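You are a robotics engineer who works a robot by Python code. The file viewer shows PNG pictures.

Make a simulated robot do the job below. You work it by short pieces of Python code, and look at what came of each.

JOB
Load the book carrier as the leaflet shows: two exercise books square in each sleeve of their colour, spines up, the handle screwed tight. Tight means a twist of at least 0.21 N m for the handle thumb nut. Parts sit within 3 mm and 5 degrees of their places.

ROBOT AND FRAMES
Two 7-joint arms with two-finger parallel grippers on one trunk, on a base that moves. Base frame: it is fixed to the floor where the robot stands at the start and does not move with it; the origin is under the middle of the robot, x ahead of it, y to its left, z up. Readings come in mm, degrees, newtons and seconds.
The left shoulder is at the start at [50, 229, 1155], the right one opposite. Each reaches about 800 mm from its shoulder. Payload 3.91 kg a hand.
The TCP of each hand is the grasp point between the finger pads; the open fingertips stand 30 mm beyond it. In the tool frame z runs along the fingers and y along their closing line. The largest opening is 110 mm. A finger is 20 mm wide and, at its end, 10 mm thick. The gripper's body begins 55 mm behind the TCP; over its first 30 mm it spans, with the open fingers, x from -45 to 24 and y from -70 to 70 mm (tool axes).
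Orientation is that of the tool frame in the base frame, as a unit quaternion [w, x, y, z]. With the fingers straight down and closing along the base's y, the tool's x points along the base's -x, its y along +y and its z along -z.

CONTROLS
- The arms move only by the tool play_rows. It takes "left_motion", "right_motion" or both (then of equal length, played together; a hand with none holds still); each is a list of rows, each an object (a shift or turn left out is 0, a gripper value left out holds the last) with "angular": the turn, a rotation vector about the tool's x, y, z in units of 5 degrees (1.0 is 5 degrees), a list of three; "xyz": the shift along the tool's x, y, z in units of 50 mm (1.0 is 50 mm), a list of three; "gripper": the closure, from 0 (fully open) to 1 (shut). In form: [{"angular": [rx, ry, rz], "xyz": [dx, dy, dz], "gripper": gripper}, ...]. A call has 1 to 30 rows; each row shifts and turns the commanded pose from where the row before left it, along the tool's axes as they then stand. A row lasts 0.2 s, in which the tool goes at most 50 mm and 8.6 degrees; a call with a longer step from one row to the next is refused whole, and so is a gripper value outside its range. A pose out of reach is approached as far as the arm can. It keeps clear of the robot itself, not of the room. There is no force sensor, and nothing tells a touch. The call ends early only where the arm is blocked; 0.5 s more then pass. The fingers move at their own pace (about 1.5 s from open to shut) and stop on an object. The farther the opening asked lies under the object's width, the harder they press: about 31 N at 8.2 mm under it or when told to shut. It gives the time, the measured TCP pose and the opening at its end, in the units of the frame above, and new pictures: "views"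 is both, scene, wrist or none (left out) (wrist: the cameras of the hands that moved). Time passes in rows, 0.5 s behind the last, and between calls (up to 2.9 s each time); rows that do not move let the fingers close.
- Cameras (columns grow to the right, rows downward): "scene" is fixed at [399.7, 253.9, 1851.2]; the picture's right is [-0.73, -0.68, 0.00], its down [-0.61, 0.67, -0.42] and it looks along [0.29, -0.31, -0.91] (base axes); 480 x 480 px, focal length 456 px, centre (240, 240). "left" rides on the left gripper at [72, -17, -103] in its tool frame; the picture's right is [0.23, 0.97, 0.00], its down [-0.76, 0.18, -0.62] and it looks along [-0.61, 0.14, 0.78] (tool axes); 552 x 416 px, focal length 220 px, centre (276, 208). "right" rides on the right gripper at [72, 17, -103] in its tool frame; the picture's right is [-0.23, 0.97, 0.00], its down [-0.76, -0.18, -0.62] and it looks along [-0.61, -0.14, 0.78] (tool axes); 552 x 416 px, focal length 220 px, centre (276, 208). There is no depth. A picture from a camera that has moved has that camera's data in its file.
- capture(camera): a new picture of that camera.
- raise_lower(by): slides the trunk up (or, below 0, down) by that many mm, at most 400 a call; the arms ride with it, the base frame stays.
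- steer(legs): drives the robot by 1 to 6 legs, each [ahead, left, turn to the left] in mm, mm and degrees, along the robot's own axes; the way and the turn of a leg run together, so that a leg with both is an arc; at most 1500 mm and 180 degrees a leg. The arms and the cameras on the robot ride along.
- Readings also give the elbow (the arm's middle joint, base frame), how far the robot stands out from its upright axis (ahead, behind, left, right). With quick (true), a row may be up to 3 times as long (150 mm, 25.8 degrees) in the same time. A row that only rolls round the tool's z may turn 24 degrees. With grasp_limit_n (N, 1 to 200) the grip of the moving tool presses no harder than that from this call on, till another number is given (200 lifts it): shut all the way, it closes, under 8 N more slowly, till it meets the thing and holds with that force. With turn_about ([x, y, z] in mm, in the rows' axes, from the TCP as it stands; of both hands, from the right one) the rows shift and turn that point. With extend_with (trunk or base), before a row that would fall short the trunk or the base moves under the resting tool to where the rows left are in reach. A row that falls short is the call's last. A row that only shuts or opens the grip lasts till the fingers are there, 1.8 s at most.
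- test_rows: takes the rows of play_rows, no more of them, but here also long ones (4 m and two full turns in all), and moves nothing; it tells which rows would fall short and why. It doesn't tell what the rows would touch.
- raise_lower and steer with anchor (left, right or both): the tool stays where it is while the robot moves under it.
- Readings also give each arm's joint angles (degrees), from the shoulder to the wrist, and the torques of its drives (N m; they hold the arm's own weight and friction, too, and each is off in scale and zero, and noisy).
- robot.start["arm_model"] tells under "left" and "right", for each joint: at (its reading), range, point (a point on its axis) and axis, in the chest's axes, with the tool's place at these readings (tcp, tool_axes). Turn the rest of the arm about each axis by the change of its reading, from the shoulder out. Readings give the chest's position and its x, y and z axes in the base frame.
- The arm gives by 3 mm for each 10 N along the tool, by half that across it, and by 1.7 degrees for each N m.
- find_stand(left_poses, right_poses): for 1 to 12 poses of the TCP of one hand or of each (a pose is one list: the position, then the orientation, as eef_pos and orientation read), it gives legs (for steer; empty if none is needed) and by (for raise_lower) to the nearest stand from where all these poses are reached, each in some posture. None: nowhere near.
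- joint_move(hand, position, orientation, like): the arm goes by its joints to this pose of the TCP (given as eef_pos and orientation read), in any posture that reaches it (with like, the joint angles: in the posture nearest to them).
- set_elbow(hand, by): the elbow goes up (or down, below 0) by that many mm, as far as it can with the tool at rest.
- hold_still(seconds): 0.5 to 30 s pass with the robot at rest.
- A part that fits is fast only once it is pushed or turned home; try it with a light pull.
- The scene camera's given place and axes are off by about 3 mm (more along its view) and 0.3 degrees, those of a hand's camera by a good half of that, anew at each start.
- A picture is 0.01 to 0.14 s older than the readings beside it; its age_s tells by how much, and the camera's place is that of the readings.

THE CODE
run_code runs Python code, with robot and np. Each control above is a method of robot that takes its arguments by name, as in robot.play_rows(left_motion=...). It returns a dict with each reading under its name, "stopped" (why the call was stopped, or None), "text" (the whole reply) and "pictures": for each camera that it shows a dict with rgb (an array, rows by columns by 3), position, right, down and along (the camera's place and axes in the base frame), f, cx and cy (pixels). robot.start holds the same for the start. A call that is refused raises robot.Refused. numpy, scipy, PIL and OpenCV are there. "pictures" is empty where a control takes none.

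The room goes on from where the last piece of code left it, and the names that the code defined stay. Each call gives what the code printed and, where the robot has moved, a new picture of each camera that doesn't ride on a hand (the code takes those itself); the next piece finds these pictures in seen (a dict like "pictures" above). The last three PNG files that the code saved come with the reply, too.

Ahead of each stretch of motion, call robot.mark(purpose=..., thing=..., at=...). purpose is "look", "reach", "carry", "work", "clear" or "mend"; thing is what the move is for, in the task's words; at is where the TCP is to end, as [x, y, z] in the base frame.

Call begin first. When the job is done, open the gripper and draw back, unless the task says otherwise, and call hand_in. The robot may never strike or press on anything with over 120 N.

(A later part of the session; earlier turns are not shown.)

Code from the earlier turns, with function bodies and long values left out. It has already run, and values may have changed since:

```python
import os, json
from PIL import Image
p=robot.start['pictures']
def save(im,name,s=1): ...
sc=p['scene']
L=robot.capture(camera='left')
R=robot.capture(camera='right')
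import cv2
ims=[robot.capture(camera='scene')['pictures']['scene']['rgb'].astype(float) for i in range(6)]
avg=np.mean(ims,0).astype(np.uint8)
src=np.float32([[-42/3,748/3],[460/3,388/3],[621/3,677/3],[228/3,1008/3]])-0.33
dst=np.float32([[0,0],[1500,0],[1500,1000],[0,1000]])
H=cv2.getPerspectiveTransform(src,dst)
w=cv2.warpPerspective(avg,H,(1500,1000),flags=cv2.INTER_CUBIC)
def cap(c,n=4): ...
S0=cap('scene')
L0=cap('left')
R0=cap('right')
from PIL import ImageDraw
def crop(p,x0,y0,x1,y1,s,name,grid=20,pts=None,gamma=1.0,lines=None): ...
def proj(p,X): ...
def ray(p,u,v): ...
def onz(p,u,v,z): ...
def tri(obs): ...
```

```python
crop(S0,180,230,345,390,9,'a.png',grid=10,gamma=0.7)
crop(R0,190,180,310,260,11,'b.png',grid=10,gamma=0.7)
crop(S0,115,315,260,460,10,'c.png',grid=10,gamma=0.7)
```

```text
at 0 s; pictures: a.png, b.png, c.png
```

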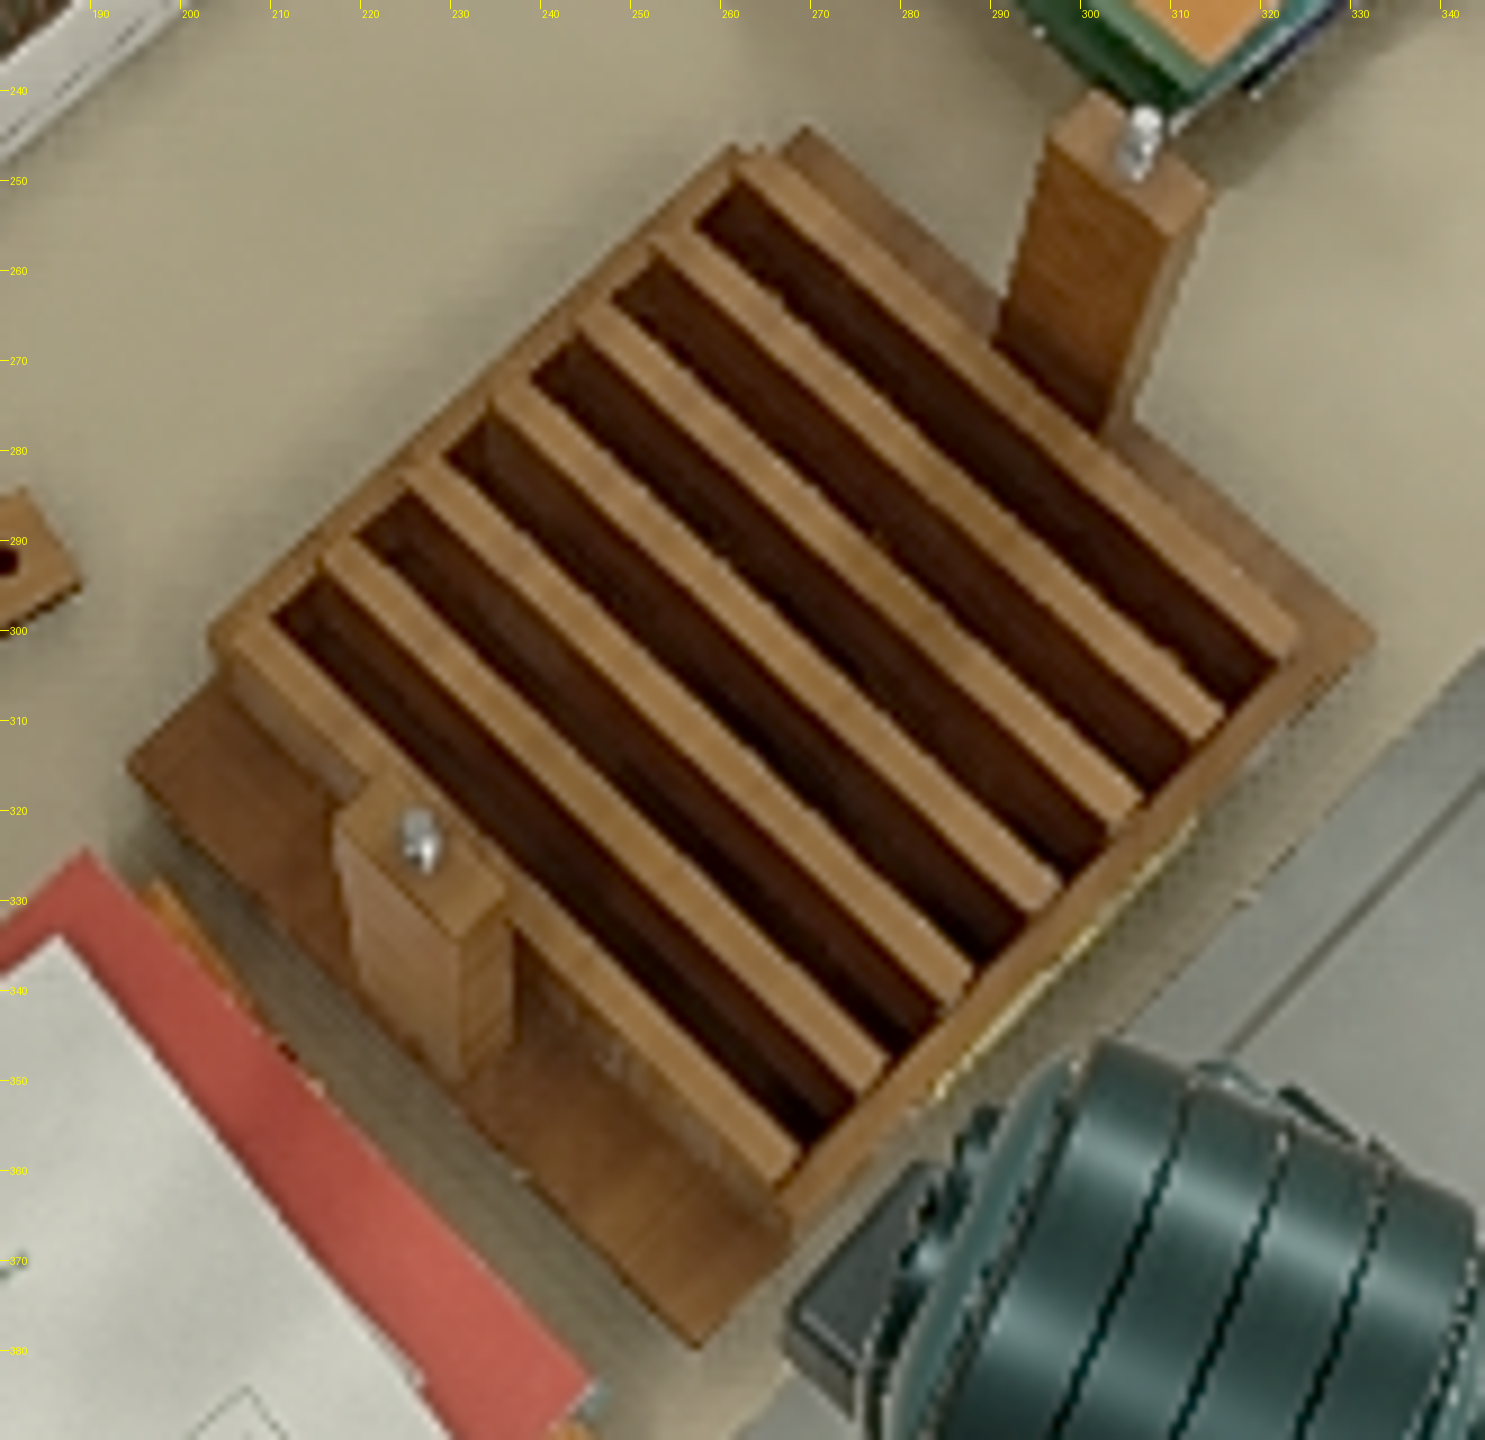

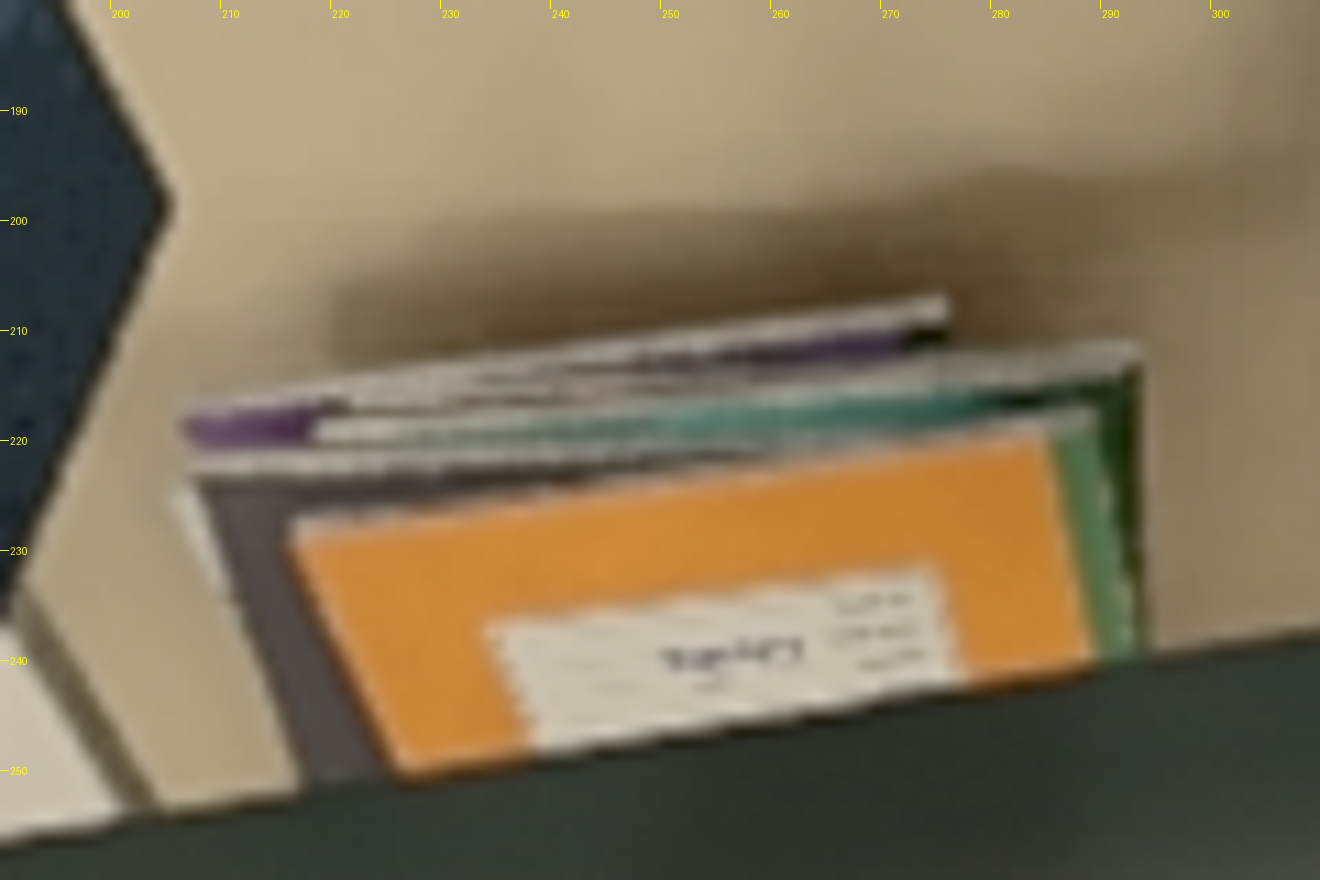

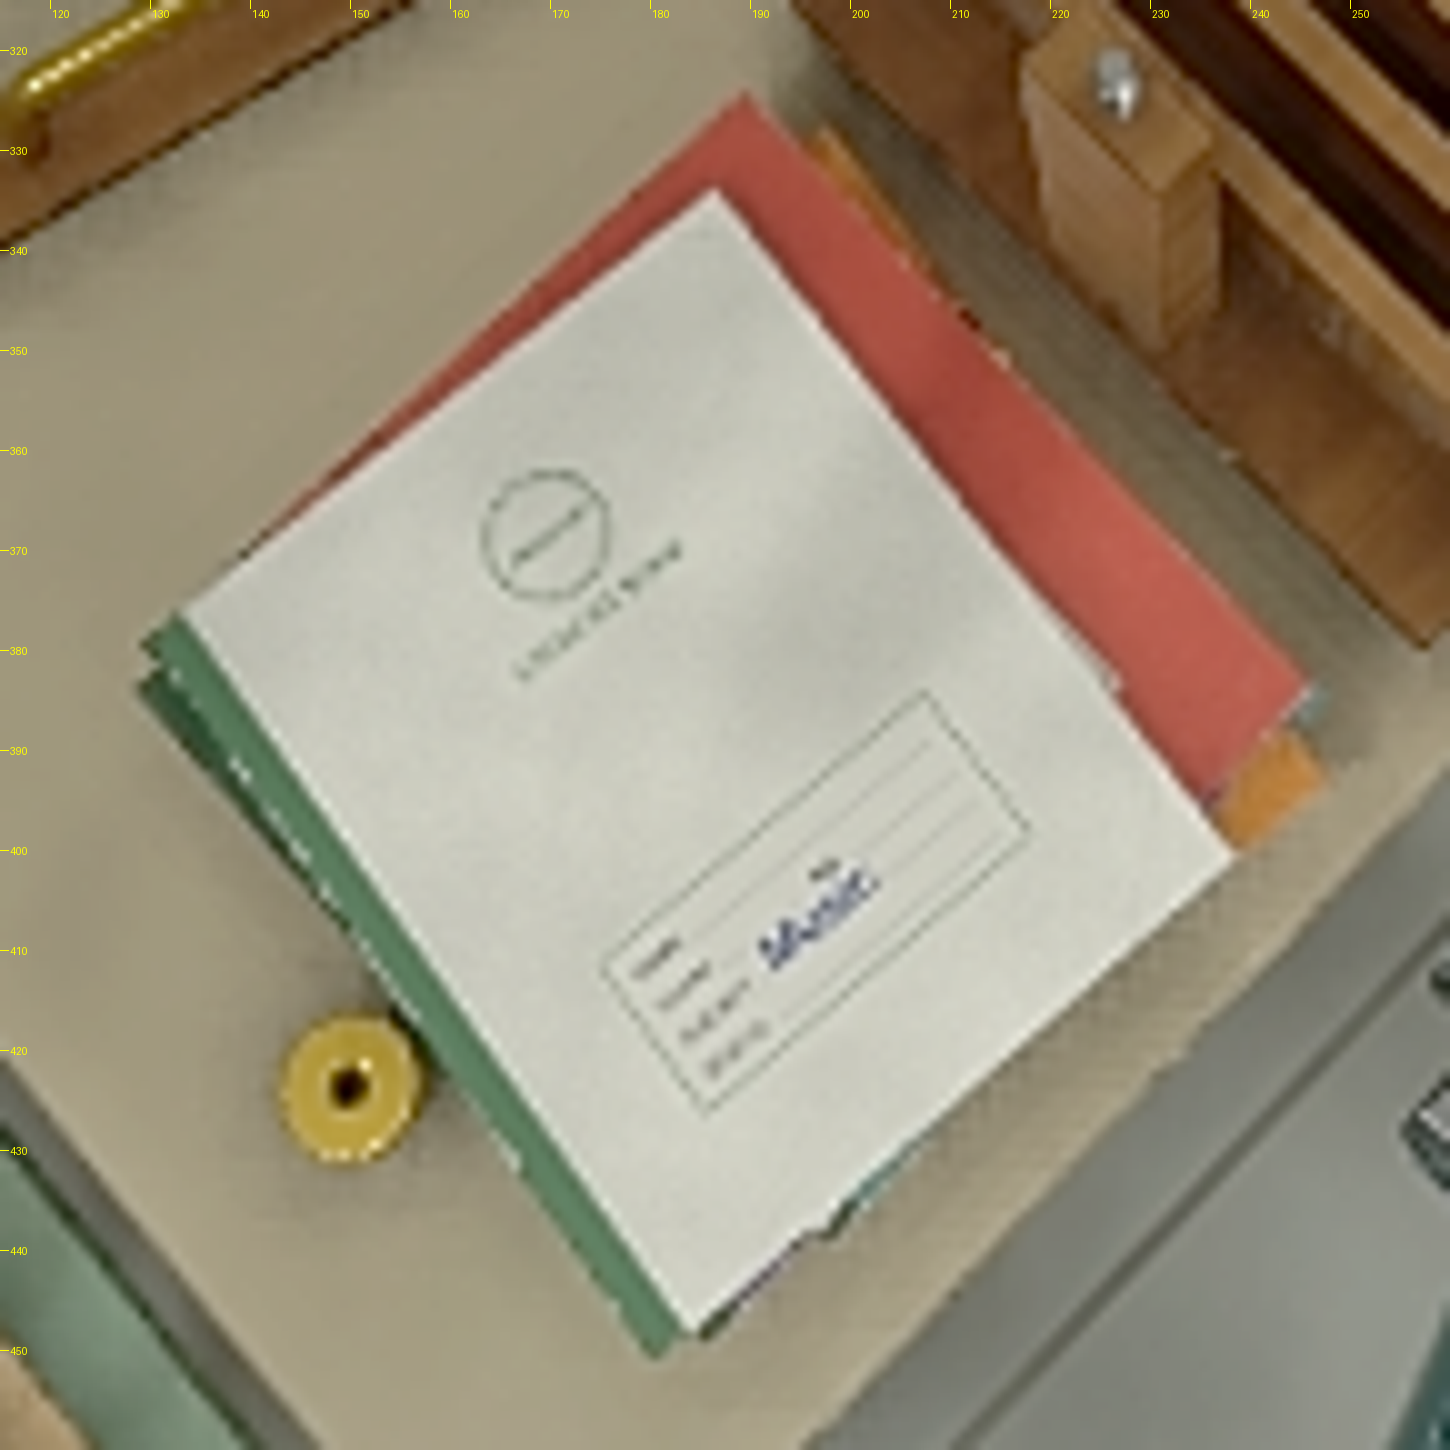

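```python
def sA(x,y): return (S0,180+x/9,230+y/9)
def sC(x,y): return (S0,115+x/10,315+y/10)
def s1(x,y): return (S0,180+x/7,80+y/7)
def s2(x,y): return (S0,60+x/5,230+y/5)
def lA(x,y): return (L0,x/7,70+y/7)
def lB(x,y): return (L0,200+x/7,90+y/7)
def rC(x,y): return (R0,300+x/6,80+y/6)
def rB(x,y): return (R0,190+x/11,180+y/11)
P={
'base FR':[sA(1378,636),lA(816,112),rC(68,350)],
'base FL':[sA(695,1350),lB(377,233),rC(1043,178)],
'studL tip':[sA(418,826),lB(173,905),rC(1425,950)],
'studR tip':[sA(1147,120),lA(463,822)],
'studL base':[sA(423,858),lB(190,845),rC(1325,878)],
'studR base':[sA(1135,168),lA(540,768)],
'divL front L':[sA(775,1190),lB(232,293),rC(1035,305)],
'divR front R':[sA(1303,632),lA(843,240),rC(225,440)],
'white near right':[sC(1237,853),lB(597,335),rC(1508,150)],
'white near left':[sC(655,1360),lB(1072,515)],
'white far left':[sC(140,640),lB(792,945)],
'white far right':[sC(715,187),lB(398,829)],
'red far right':[sC(745,90),lB(335,836),rC(1030,795)],
'red near right':[sC(1308,682),lB(458,345),rC(1290,235)],
'orange nr':[sC(1328,775),lB(508,287),rC(1325,147)],
'or near left':[s1(925,1118),lA(562,585),rB(1092,425)],
'or near right':[s1(1205,857),rB(290,538)],
'or far right':[s1(833,553),lA(197,945)],
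'black nr':[s1(1255,855),rB(195,480)],
'purple sl near R':[s1(852,375),lA(-5,1097)],
'red sl near R':[s1(783,425),lA(108,1117)],
'red sl near L':[s1(758,447),lA(168,1125)],
'or sl near R':[s1(715,482),lA(235,1137)],
'red sl far R':[s1(430,133),lA(308,1440)],
'purple sl far R':[s1(497,85),lA(213,1425)],
'nutL':[sC(348,1085),lB(963,690)],
'table corner':[(S0,1243/3,680/3),(R0,293/2,308/2)],
}
for k,o in P.items():
    X,e=tri(o);print(k,X,e)
```

```text
base FR [ 460.6 -141.2  787.8] [array([-0.8,  1.7]), array([-1.5, -1. ]), array([-0.9,  1.7])]
base FL [469.6 121.5 793.7] [array([-0. ,  2.2]), array([-1.4,  0.4]), array([-0.8,  1.3])]
studL tip [574.1 105.3 979.1] [array([-0.5,  2.6]), array([-1.6,  0.1]), array([-1.9,  1.9])]
studR tip [ 570.2 -138.2  971. ] [array([-1.2,  0.3]), array([-2.1, -0.8])]
studL base [573.9 105.2 956.2] [array([-0.6,  2. ]), array([-1.6, -0. ]), array([-1. ,  1.2])]
studR base [ 568.3 -135.5  950.4] [array([-1.2,  0.3]), array([-2. , -0.8])]
divL front L [476.9  87.9 846.9] [array([-0.2,  2.1]), array([-1.7,  0.7]), array([-0.9,  0.7])]
divR front R [ 471.9 -108.   843.5] [array([-0.8,  1.9]), array([-1.7, -1.2]), array([-1.2,  2.2])]
white near right [466.  185.3 844.4] [array([0.3, 2.9]), array([-1.7,  0.4]), array([-1.5,  2.4])]
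white near left [486.9 333.5 847.2] [array([0.3, 2.3]), array([-1.9,  1.2])]
white far left [669.3 311.7 844.1] [array([-0.4,  1.9]), array([-1.5,  0.5])]
white far right [649.8 161.6 842.6] [array([-1.,  2.]), array([-2. ,  0.3])]
red far right [659.1 142.2 839.8] [array([-0.6,  2.9]), array([-1.5,  0.1]), array([-1.2,  1.6])]
red near right [479.  149.4 839.1] [array([0.1, 2.8]), array([-1.6,  0.2]), array([-1.5,  2.4])]
orange nr [463.8 159.6 828. ] [array([0.1, 2.9]), array([-1.7,  0. ]), array([-1.4,  2.6])]
or near left [ 592.5 -209.5  838.4] [array([-1.6,  1.4]), array([-2.1, -0.7]), array([-0.9,  0.7])]
or near right [ 582.2 -361.3  842.3] [array([-0.5,  0.7]), array([-1. ,  0.6])]
or far right [ 771.5 -378.   833. ] [array([-1.1,  0.3]), array([-1.8, -0.6])]
black nr [ 570.7 -378.1  834.9] [array([-0.7,  1. ]), array([-1.3,  0.7])]
purple sl near R [ 799.2 -408.7  886.9] [array([-2.1,  0.5]), array([-3.6, -1. ])]
red sl near R [ 802.5 -375.7  886.3] [array([-1.4,  0.4]), array([-2.3, -0.6])]
red sl near L [ 804.1 -361.6  884.7] [array([-1.9,  0.5]), array([-2.9, -0.8])]
or sl near R [ 804.4 -339.5  885.7] [array([-1.3,  0.4]), array([-2.1, -0.5])]
red sl far R [ 994.4 -389.   885.2] [array([-1.7,  0.7]), array([-2.4, -0.3])]
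purple sl far R [ 992.3 -424.   884.8] [array([-2.1,  0.8]), array([-3. , -0.4])]
nutL [576.2 345.7 804.7] [array([-0.1,  3. ]), array([-2.3,  1.2])]
table corner [ 431.  -474.5  745.4] [array([-0.6,  0.5]), array([-1.1,  0.3])]
at 0 s; pictures: none, as the robot has not moved
```

```python
from scipy.spatial.transform import Rotation as Rot
from scipy.optimize import least_squares
S0['cam']='scene';L0['cam']='left';R0['cam']='right'
def corr(p,c):
    # c: 3 shift (camera axes, mm), 3 rot (camera axes, deg)
    M=np.stack([p['right'],p['down'],p['along']],1)
    U,_,Vt=np.linalg.svd(M);M=U@Vt
    M2=M@Rot.from_rotvec(np.radians(c[3:6])).as_matrix()
    q=dict(p);q['position']=p['position']+M@c[:3];q['right'],q['down'],q['along']=M2.T
    return q
names=[k for k in P if k not in('nutL','table corner')]
X0=np.array([tri(P[k])[0] for k in names])
sig={'scene':np.array([3,3,5,.3,.3,.3]),'left':np.array([1.7,1.7,2.5,.2,.2,.2]),'right':np.array([1.7,1.7,2.5,.2,.2,.2])}
def res(x):
    C={'scene':x[:6],'left':x[6:12],'right':x[12:18]};X=x[18:].reshape(-1,3)
    cams={'scene':corr(S0,C['scene']),'left':corr(L0,C['left']),'right':corr(R0,C['right'])}
    r=[]
    for k,Xi in zip(names,X):
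        for p,u,v in P[k]: r+=list((proj(cams[p['cam']],Xi)-[u,v])/0.4)
    D=dict(zip(names,X))
    for a,b in [('base FR','base FL'),('studL tip','studR tip'),('studL base','studR base'),('divL front L','divR front R'),('white near right','white far left'),('white near left','white far right'),('white near left','white far left'),('or near left','or far right'),('or near right','or far right'),('red sl near R','red sl far R')]:
        r.append((D[a][2]-D[b][2])/0.3)
    for c in C: r+=list(C[c]/sig[c])
    return np.array(r)
sol=least_squares(res,np.r_[np.zeros(18),X0.ravel()],loss='soft_l1')
np.set_printoptions(precision=2)
print(sol.x[:18].reshape(3,6),np.sqrt(np.mean(sol.fun**2)))
for k,Xi in zip(names,sol.x[18:].reshape(-1,3)):print(k,Xi)
CAL={'scene':sol.x[:6],'left':sol.x[6:12],'right':sol.x[12:18]}
def q2R(q): return Rot.from_quat([q[1],q[2],q[3],q[0]]).as_matrix()
def R2q(R):
    q=Rot.from_matrix(R).as_quat();return [float(q[3]),float(q[0]),float(q[1]),float(q[2])]
st=robot.start
for h,p in(('left',L0),('right',R0)):
    Rr=q2R(st[h+'_orientation']);t=np.array(st[h+'_eef_pos'])
    print(h,Rr.T@(p['position']-t))
    ln=[]
    for s in(-1,1):
        ln.append([t+Rr@np.array(v) for v in [(10,s*55,-50),(10,s*55,30),(-10,s*55,30),(-10,s*55,-50)]])
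        ln.append([t+Rr@np.array(v) for v in [(10,s*55,30),(10,s*65,30),(10,s*65,-50)]])
    ln.append([t+Rr@np.array(v) for v in [(24,-70,-85),(24,-70,-55),(24,70,-55),(24,70,-85)]])
    crop(p,50,110,510,340,3.3,h+'_f.png',lines=ln,gamma=0.6)
```

```text
[[ 0.43  0.93 -1.83 -0.3  -0.11 -0.26]
 [-0.13 -0.37 -0.98  0.05 -0.25  0.09]
 [ 0.29  0.54  1.59 -0.07 -0.01  0.01]] 0.6774787057052313
base FR [ 458.35 -139.38  791.57]
base FL [468.74 122.42 791.61]
studL tip [572.87 105.89 978.42]
studR tip [ 564.07 -131.86  978.38]
studL base [573.12 105.42 955.63]
studR base [ 563.39 -130.96  955.68]
divL front L [475.87  88.49 845.48]
divR front R [ 469.83 -106.7   845.48]
white near right [465.15 186.38 842.75]
white near left [485.2  336.32 842.76]
white far left [667.07 313.94 842.75]
white far right [646.84 163.07 842.77]
red far right [657.76 142.98 839.33]
red near right [477.96 150.32 837.85]
orange nr [462.81 160.7  826.39]
or near left [ 588.94 -206.63  842.49]
or near right [ 580.96 -357.86  842.55]
or far right [ 762.09 -368.37  842.51]
black nr [ 568.01 -372.5   838.36]
purple sl near R [ 792.69 -400.51  892.3 ]
red sl near R [ 795.2  -368.68  891.97]
red sl near L [ 796.78 -353.99  890.5 ]
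or sl near R [ 796.19 -331.93  892.36]
red sl far R [ 984.16 -380.31  891.94]
purple sl far R [ 983.85 -416.51  889.46]
left [  72.71  -17.1  -103.45]
right [  73.46   16.95 -103.55]
at 0 s; pictures: left_f.png, right_f.png
```

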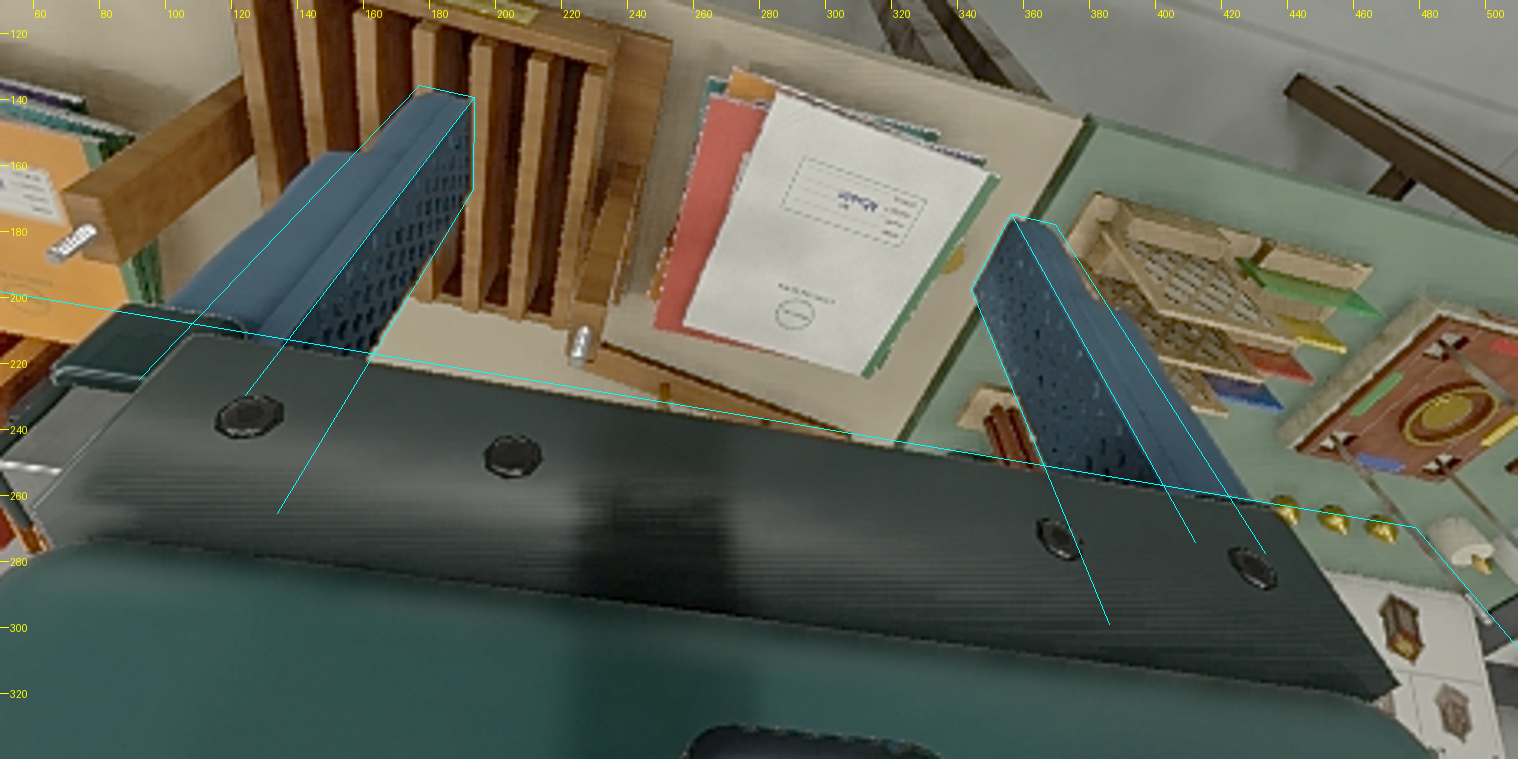

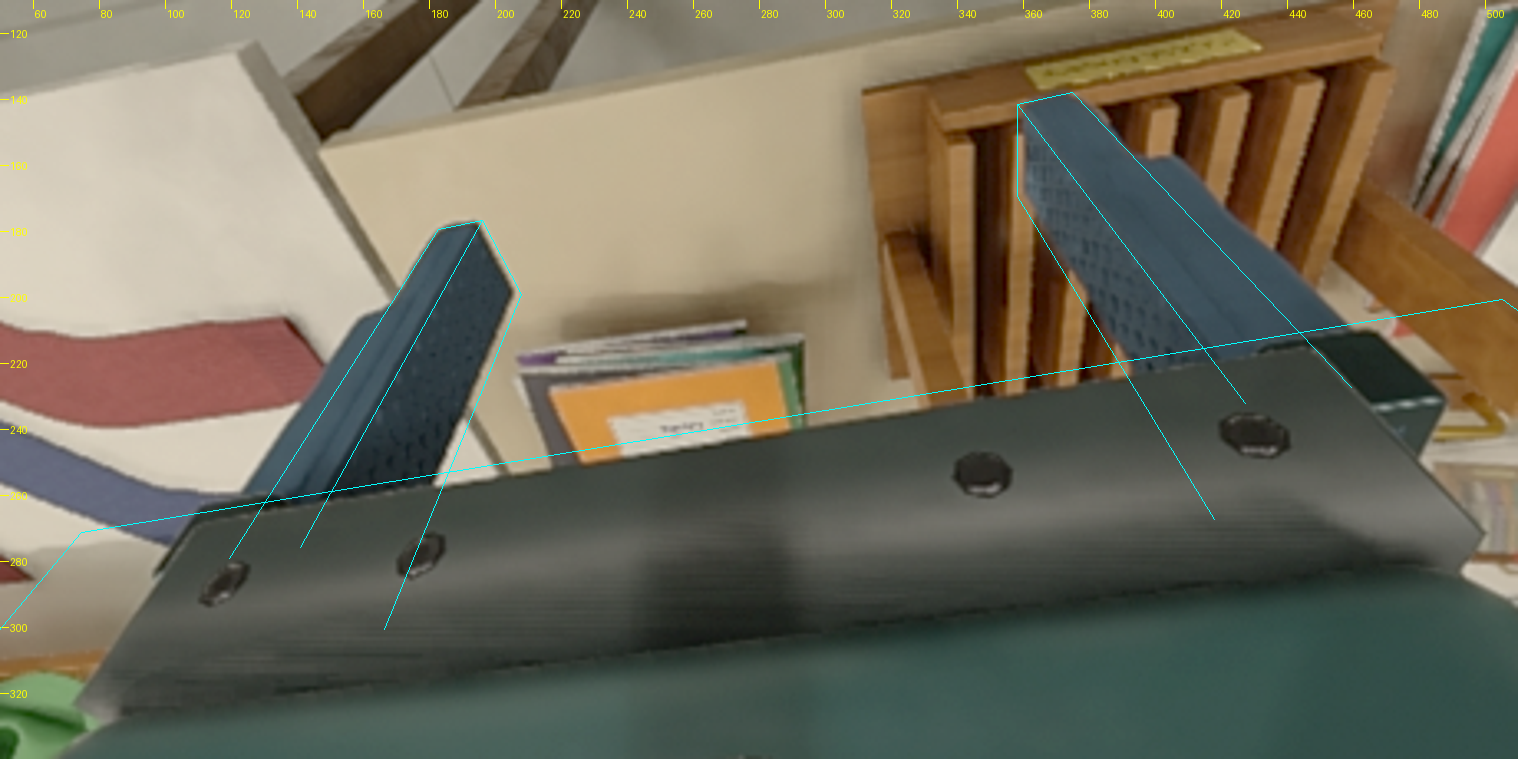

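```python
from scipy.ndimage import map_coordinates, gaussian_filter
def Rz(a): return Rot.from_euler('z',a,degrees=True).as_matrix()
def Ry(a): return Rot.from_euler('y',a,degrees=True).as_matrix()
def Rx(a): return Rot.from_euler('x',a,degrees=True).as_matrix()
RD=np.diag([-1.,1,-1])
def C(p): return corr(p,CAL[p['cam']])
def ortho(p,z,x0,x1,y0,y1,s,name=None,gamma=0.7,grid=20,lines=None):
    # top view on the plane z: +x up, +y left
    xs=x1-(np.arange(int((x1-x0)*s))+.5)/s; ys=y1-(np.arange(int((y1-y0)*s))+.5)/s
    Xg,Yg=np.meshgrid(xs,ys,indexing='ij')
    D=np.stack([Xg,Yg,np.full_like(Xg,z)],-1)-p['position']
    zz=D@p['along'];u=p['cx']+p['f']*(D@p['right'])/zz-.5;v=p['cy']+p['f']*(D@p['down'])/zz-.5
    u[zz<1]=-9
    im=cv2.remap(p['rgb'],u.astype(np.float32),v.astype(np.float32),cv2.INTER_CUBIC)
    im=(255*(im/255.)**gamma).astype(np.uint8)
    I=Image.fromarray(im);d=ImageDraw.Draw(I)
    for x in range((int(x0)//grid+1)*grid,int(x1),grid):
        d.line([(0,(x1-x)*s),(8,(x1-x)*s)],fill=(255,255,0));d.text((10,(x1-x)*s-5),str(x),fill=(255,255,0))
    for y in range((int(y0)//grid+1)*grid,int(y1),grid):
        d.line([((y1-y)*s,0),((y1-y)*s,8)],fill=(255,255,0));d.text(((y1-y)*s-8,10),str(y),fill=(255,255,0))
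    if lines is not None:
        for ln in lines: d.line([((y1-q[1])*s,(x1-q[0])*s) for q in ln],fill=(0,255,255))
    if name: I.save(name)
    return I
ortho(C(S0),845.5,440,700,-160,140,4.5,'a.png')
ortho(C(S0),891.5,770,1010,-440,-190,5.5,'b.png')
ortho(C(S0),780,400,1100,-520,520,1.4,'c.png',grid=50)
for tilt in (0,15,25):
    Rg=Ry(-tilt)@RD
    print(tilt,Rg[:,2],robot.find_stand(right_poses=[[850,-410,895]+R2q(Rg),[850,-410,1000]+R2q(Rg),[525,70,1000]+R2q(Rg),[525,70,905]+R2q(Rg),[525,-90,905]+R2q(Rg)]))
```

```text
0 [ 0.  0. -1.] {'stopped': None, 'text': 'legs: [[225.0, -150.0, 0.0], [0.0, 0.0, 30.0]]\nby: 0.0', 'legs': [[225.0, -150.0, 0.0], [0.0, 0.0, 30.0]], 'by': 0.0, 'pictures': {}}
15 [ 0.26  0.   -0.97] {'stopped': None, 'text': 'legs: [[225.0, -75.0, 0.0], [0.0, 0.0, 15.0]]\nby: 0.0', 'legs': [[225.0, -75.0, 0.0], [0.0, 0.0, 15.0]], 'by': 0.0, 'pictures': {}}
25 [ 0.42  0.   -0.91] {'stopped': None, 'text': 'legs: [[225.0, -75.0, 0.0], [0.0, 0.0, 15.0]]\nby: 0.0', 'legs': [[225.0, -75.0, 0.0], [0.0, 0.0, 15.0]], 'by': 0.0, 'pictures': {}}
at 0 s; pictures: scene, a.png, b.png, c.png
```

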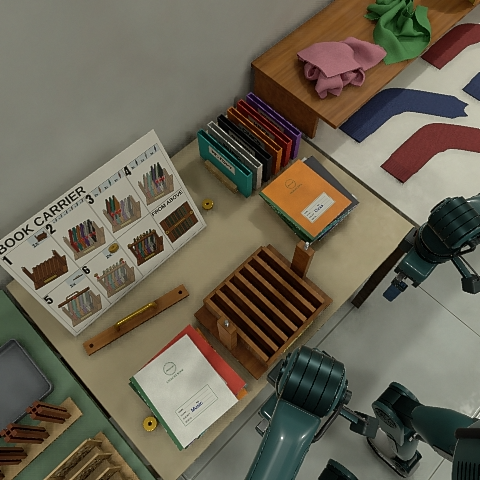

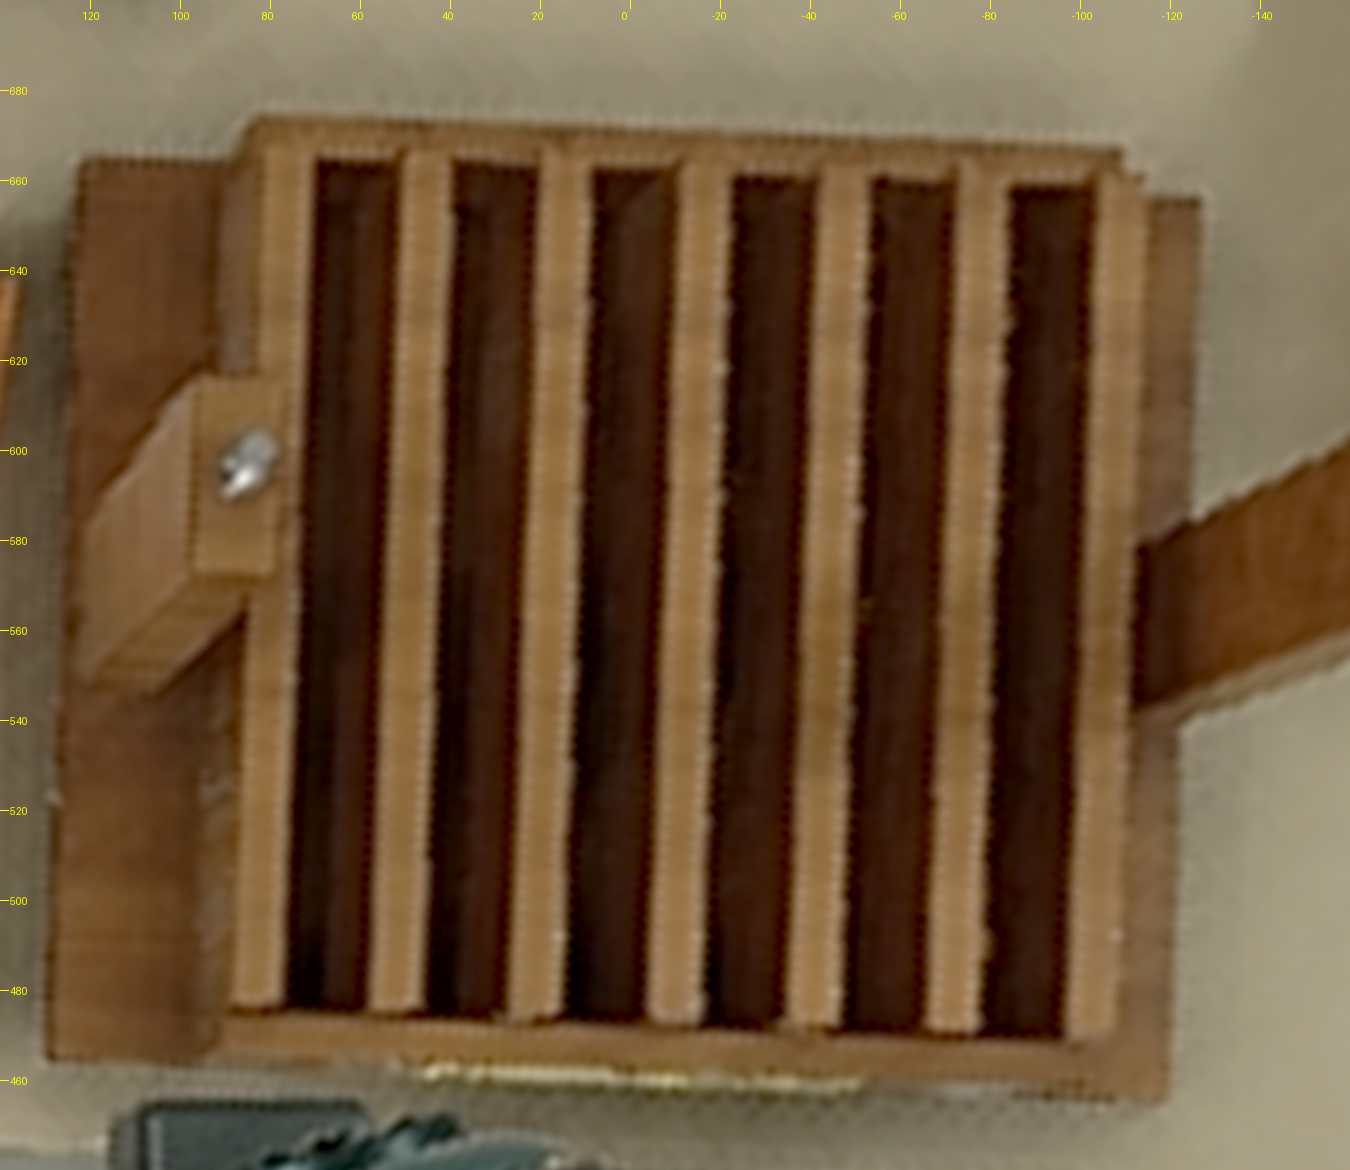

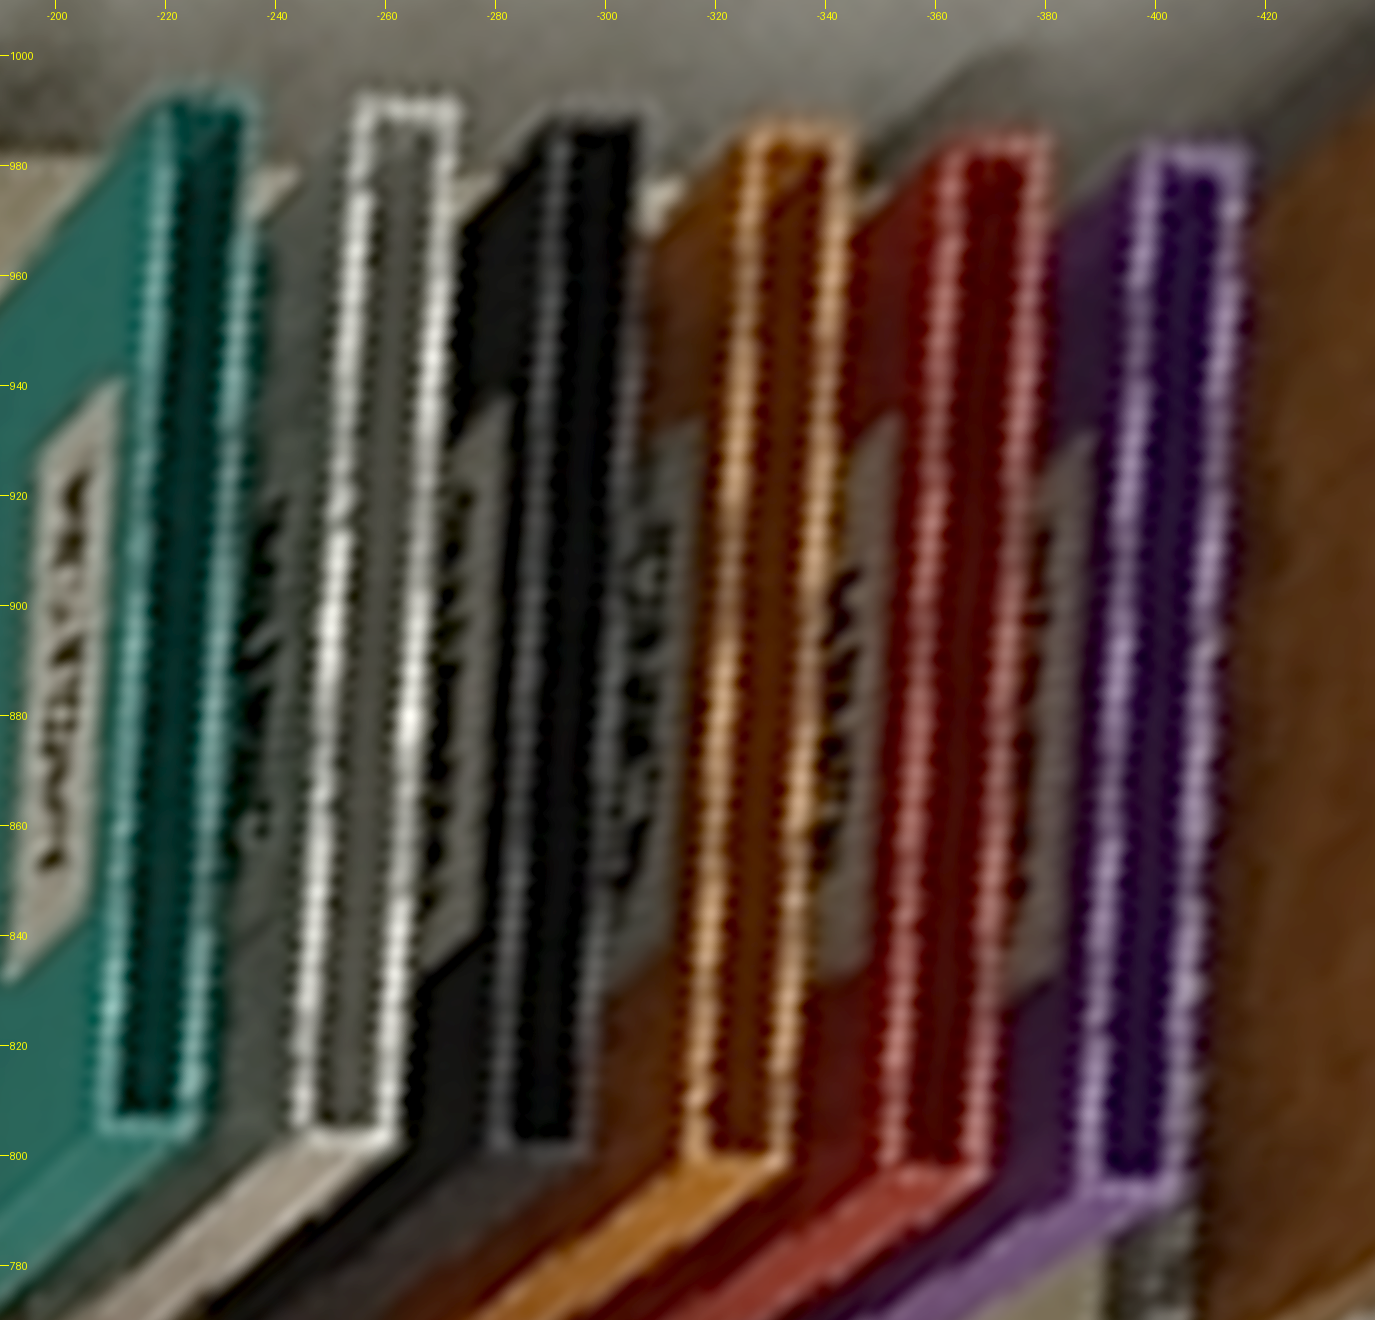

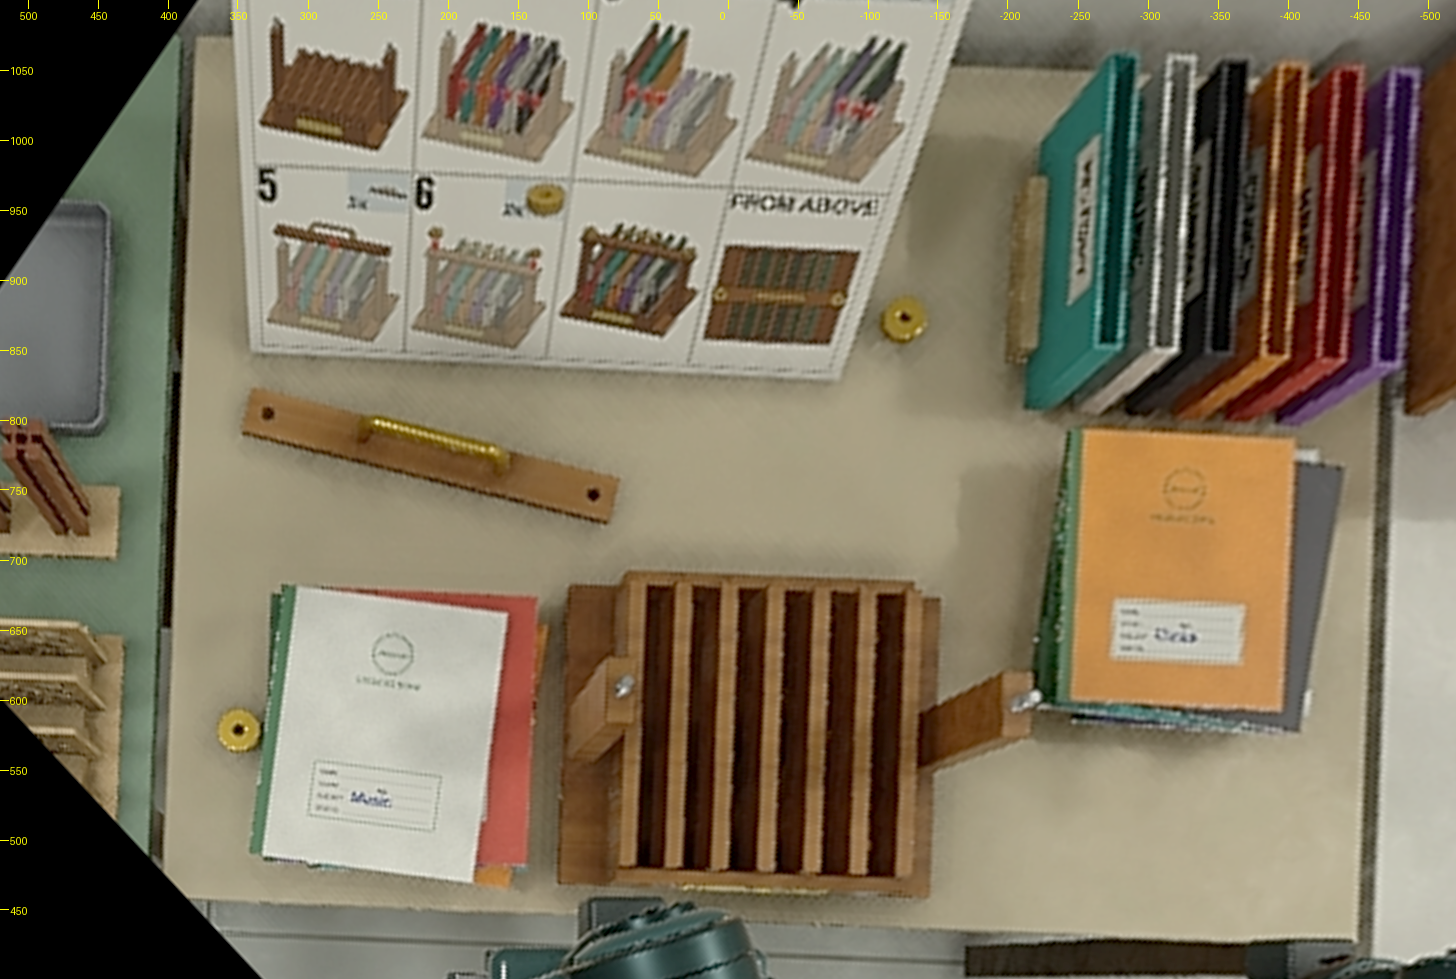

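```python
AM=robot.start['arm_model']
def fk(h,q,full=False):
    m=AM[h];R=np.eye(3);t=np.zeros(3);pts=[];axs=[]
    for i in range(7):
        a=np.array(m['axis'][i]);a=a/np.linalg.norm(a);p=np.array(m['point'][i])
        pts.append(R@p+t);axs.append(R@a)
        Ri=Rot.from_rotvec(a*np.radians(q[i]-m['at'][i])).as_matrix()
        t=R@(p-Ri@p)+t;R=R@Ri
    T=np.array(m['tool_axes']).T
    if full: return R@np.array(m['tcp'])+t,R@T,np.array(pts),np.array(axs)
    return R@np.array(m['tcp'])+t,R@T
def ik(h,p,R,q0,chest,yaw=0,it=60):
    m=AM[h];lo,hi=np.array(m['range']).T;mid=(lo+hi)/2;half=(hi-lo)/2
    Rc=Rz(yaw);p=Rc.T@(np.array(p)-chest);R=Rc.T@R
    q=np.array(q0,float)
    for k in range(it):
        t,Rt,pts,axs=fk(h,q,True)
        e=np.r_[(p-t)/200,Rot.from_matrix(R@Rt.T).as_rotvec()]
        J=np.r_[np.cross(axs,t-pts).T/200,axs.T]
        Ji=J.T@np.linalg.inv(J@J.T+1e-3*np.eye(6))
        g=-((q-mid)/half)**5*0.3
        if k>it-8: g*=0
        dq=Ji@e+(np.eye(7)-np.linalg.pinv(J)@J)@g
        n=np.abs(dq).max()
        if n>0.3:dq*=0.3/n
        q=np.clip(q+np.degrees(dq),lo,hi)
    t,Rt,pts,axs=fk(h,q,True)
    return q,np.linalg.norm(p-t),np.degrees(np.linalg.norm(Rot.from_matrix(R@Rt.T).as_rotvec())),Rc@pts[3]+chest
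Sc=C(S0)
def ony(p,u,v,y):
    d=ray(p,u,v); return p['position']+d*(y-p['position'][1])/d[1]
b=onz(Sc,935/3,415/3,780);print(b)
for y in (b[1],b[1]+15): print(ony(Sc,757/3,193/3,y),ony(Sc,1008/3,380/3,y))
print('leaflet',onz(Sc,621/3,677/3,780),onz(Sc,228/3,1008/3,780))
np.set_printoptions(precision=0)
q0=robot.start['right_joint angles']
for bx,by,hz in [(230,0,0),(230,-60,0),(200,-60,0),(230,-60,-60)]:
  ch=np.array([bx,by,1155+hz]);print(ch)
  for tilt in (10,20):
    Rg=Ry(-tilt)@RD;q=q0
    for p in [[850,-400,900],[850,-400,1020],[530,-90,1020],[530,-90,905],[530,70,1020],[530,70,905]]:
        q,e,a,el=ik('right',p,Rg,q,ch);print(tilt,p,q,round(e,1),round(a,1),el)
```

```text
[ 805.4  -485.47  780.  ]
[1041.29 -485.47  901.66] [ 742.22 -485.47  885.91]
[1028.26 -470.47  920.93] [ 735.26 -470.47  905.49]
leaflet [827.85 -79.03 780.  ] [848.92 338.69 780.  ]
[ 230    0 1155]
10 [850, -400, 900] [  83.   43.  -90.   51.  -92.   73. -171.] 0.0 0.0 [ 520. -424. 1125.]
10 [850, -400, 1020] [  97.   43.  -92.   52.  -89.   85. -171.] 0.0 0.0 [ 519. -426. 1182.]
10 [530, -90, 1020] [113.  34. -99. 137. -84.  81. -78.] 0.0 0.0 [ 529. -385. 1256.]
10 [530, -90, 905] [  92.   32. -107.  136. -110.   81.  -74.] 0.0 0.0 [ 552. -378. 1157.]
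10 [530, 70, 1020] [114.   1. -98. 112. -80.  78. -71.] 0.0 0.0 [ 564. -214. 1280.]
10 [530, 70, 905] [  95.   -1. -106.  112. -101.   78.  -65.] 0.0 0.0 [ 589. -203. 1177.]
20 [850, -400, 900] [  82.   50.  -91.   64.  -97.   62. -164.] 0.0 0.0 [ 493. -453. 1125.]
20 [850, -400, 1020] [  95.   51.  -91.   65.  -93.   75. -165.] 0.0 0.0 [ 491. -456. 1175.]
20 [530, -90, 1020] [ 115.   32. -101.  142.  -93.   82.  -70.] 0.0 0.0 [ 529. -375. 1270.]
20 [530, -90, 905] [  94.   29. -112.  141. -122.   84.  -64.] 0.0 0.0 [ 560. -363. 1165.]
20 [530, 70, 1020] [118.  -2. -99. 117. -87.  78. -62.] 0.0 0.0 [ 556. -200. 1295.]
20 [530, 70, 905] [  98.   -5. -109.  116. -109.   80.  -56.] 0.0 0.0 [ 585. -184. 1190.]
[ 230  -60 1155]
10 [850, -400, 900] [  84.   40.  -92.   58.  -94.   73. -161.] 0.0 0.0 [ 528. -473. 1128.]
10 [850, -400, 1020] [  97.   40.  -94.   59.  -89.   84. -162.] 0.0 0.0 [ 527. -475. 1185.]
10 [530, -90, 1020] [114.  20. -99. 129. -82.  79. -73.] 0.0 0.0 [ 553. -378. 1273.]
10 [530, -90, 905] [  95.   18. -108.  129. -106.   78.  -67.] 0.0 0.0 [ 580. -367. 1174.]
10 [530, 70, 1020] [113. -10. -97. 100. -79.  79. -72.] 0.0 0.0 [ 559. -217. 1272.]
10 [530, 70, 905] [  93.  -11. -103.  100.  -99.   80.  -68.] 0.0 0.0 [ 580. -210. 1165.]
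20 [850, -400, 900] [  84.   47.  -94.   70. -100.   62. -153.] 0.0 0.0 [ 506. -500. 1129.]
20 [850, -400, 1020] [  97.   47.  -93.   71.  -95.   75. -155.] 0.0 0.0 [ 503. -503. 1180.]
20 [530, -90, 1020] [ 117.   18. -101.  134.  -91.   79.  -64.] 0.0 0.0 [ 549. -364. 1290.]
20 [530, -90, 905] [  98.   14. -112.  133. -116.   80.  -56.] 0.0 0.0 [ 583. -345. 1190.]
20 [530, 70, 1020] [116. -12. -98. 104. -86.  80. -65.] 0.0 0.0 [ 549. -205. 1285.]
20 [530, 70, 905] [  95.  -14. -106.  103. -107.   82.  -59.] 0.0 0.0 [ 575. -195. 1173.]
[ 200  -60 1155]
10 [850, -400, 900] [  84.   32.  -91.   43.  -93.   73. -169.] 0.0 0.0 [ 521. -437. 1124.]
10 [850, -400, 1020] [  96.   33.  -93.   44.  -89.   85. -169.] 0.0 0.0 [ 520. -440. 1184.]
10 [530, -90, 1020] [112.  21. -99. 124. -83.  80. -79.] 0.0 0.0 [ 525. -384. 1265.]
10 [530, -90, 905] [  94.   20. -106.  124. -105.   78.  -74.] 0.0 0.0 [ 548. -376. 1170.]
10 [530, 70, 1020] [111.  -9. -97.  96. -79.  80. -77.] 0.0 0.0 [ 533. -223. 1264.]
10 [530, 70, 905] [  92.  -10. -103.   95.  -99.   79.  -73.] 0.0 0.0 [ 552. -217. 1162.]
20 [850, -400, 900] [  83.   40.  -93.   58.  -97.   62. -159.] 0.0 0.0 [ 498. -474. 1125.]
20 [850, -400, 1020] [  96.   41.  -92.   60.  -93.   75. -160.] 0.0 0.0 [ 495. -478. 1179.]
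20 [530, -90, 1020] [ 115.   20. -101.  130.  -92.   79.  -70.] 0.0 0.0 [ 522. -374. 1279.]
20 [530, -90, 905] [  96.   17. -111.  128. -116.   80.  -64.] 0.0 0.0 [ 551. -361. 1181.]
20 [530, 70, 1020] [114. -10. -99. 101. -88.  80. -70.] 0.0 0.0 [ 526. -214. 1276.]
20 [530, 70, 905] [  94.  -12. -106.  100. -108.   81.  -65.] 0.0 0.0 [ 549. -205. 1170.]
[ 230  -60 1095]
10 [850, -400, 900] [  91.   41.  -93.   60.  -92.   79. -161.] 0.0 0.0 [ 527. -478. 1096.]
10 [850, -400, 1020] [ 104.   38.  -95.   55.  -86.   90. -164.] 0.0 0.0 [ 528. -466. 1155.]
10 [530, -90, 1020] [122.  22. -94. 125. -71.  82. -78.] 0.0 0.0 [ 532. -386. 1249.]
10 [530, -90, 905] [ 106.   19. -103.  130.  -93.   78.  -69.] 0.0 0.0 [ 570. -371. 1171.]
10 [530, 70, 1020] [122.  -8. -93.  97. -69.  81. -77.] 0.0 0.0 [ 539. -224. 1254.]
10 [530, 70, 905] [ 104.  -11. -100.  101.  -88.   79.  -69.] 0.0 0.0 [ 573. -212. 1164.]
20 [850, -400, 900] [  90.   48.  -93.   72.  -98.   69. -154.] 0.0 0.0 [ 504. -505. 1094.]
20 [850, -400, 1020] [ 103.   46.  -93.   68.  -92.   81. -157.] 0.0 0.0 [ 505. -497. 1147.]
20 [530, -90, 1020] [125.  20. -94. 131. -79.  82. -71.] 0.0 0.0 [ 526. -377. 1263.]
20 [530, -90, 905] [ 109.   15. -107.  135. -103.   79.  -59.] 0.0 0.0 [ 569. -352. 1189.]
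20 [530, 70, 1020] [125. -10. -94. 102. -77.  81. -70.] 0.0 0.0 [ 528. -216. 1267.]
20 [530, 70, 905] [ 107.  -13. -102.  105.  -96.   80.  -61.] 0.0 0.0 [ 566. -198. 1176.]
at 0 s; pictures: none, as the robot has not moved
```

```python
np.set_printoptions(precision=1)
t=robot.test_rows(right_motion=[{'xyz':[-1,0,0]}]);print(t)
robot.mark(purpose='reach',thing='sleeves in their rack',at=[589,-244,1067])
r=robot.steer(legs=[[215,-60,0]])
print(r['text'])
last=r
L1=cap('left');R1=cap('right');S1=cap('scene')
L1['cam']='left';R1['cam']='right';S1['cam']='scene'
crop(L1,0,0,552,300,2.7,'a.png',gamma=0.7);crop(R1,0,0,552,300,2.7,'b.png',gamma=0.7)
```

```text
{'stopped': None, 'text': 'every row is in reach', 'every row is in reach': '', 'pictures': {}}
time: 2.0
left_eef_pos: [601.7, 91.5, 1150.9]
left_orientation: [-0.001, 0.0, 1.0, 0.0]
left_grip_width: 110.0
left_joint angles: [107.6, 40.2, -76.1, 107.5, -68.5, 109.2, -107.4]
left_joint torques: [13.15, 1.63, 4.52, -2.16, -0.13, 0.11, 0.18]
left_elbow: [500.7, 354.0, 1236.2]
right_eef_pos: [588.0, -243.5, 1067.9]
right_orientation: [0.001, -0.001, 1.0, 0.0]
right_grip_width: 110.0
right_joint angles: [80.5, 45.4, -58.0, 119.4, -83.2, 115.2, -106.4]
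right_joint torques: [11.0, 1.48, 4.86, -0.29, 0.02, 0.21, -0.01]
right_elbow: [492.5, -498.1, 1126.4]
trunk travel left (down, up): [-375.0, 128.0]
robot x, y, heading: [216.3, -61.0, 0.0]
stands out: [433.0, 295.0, 479.0, 507.0]
chest position: [215.3, -59.7, 1154.3]
chest axes: [[1.0, 0.0, -0.0002], [0.0, 1.0, 0.0], [0.0002, 0.0, 1.0]]
at 2 s; pictures: scene, a.png, b.png
```

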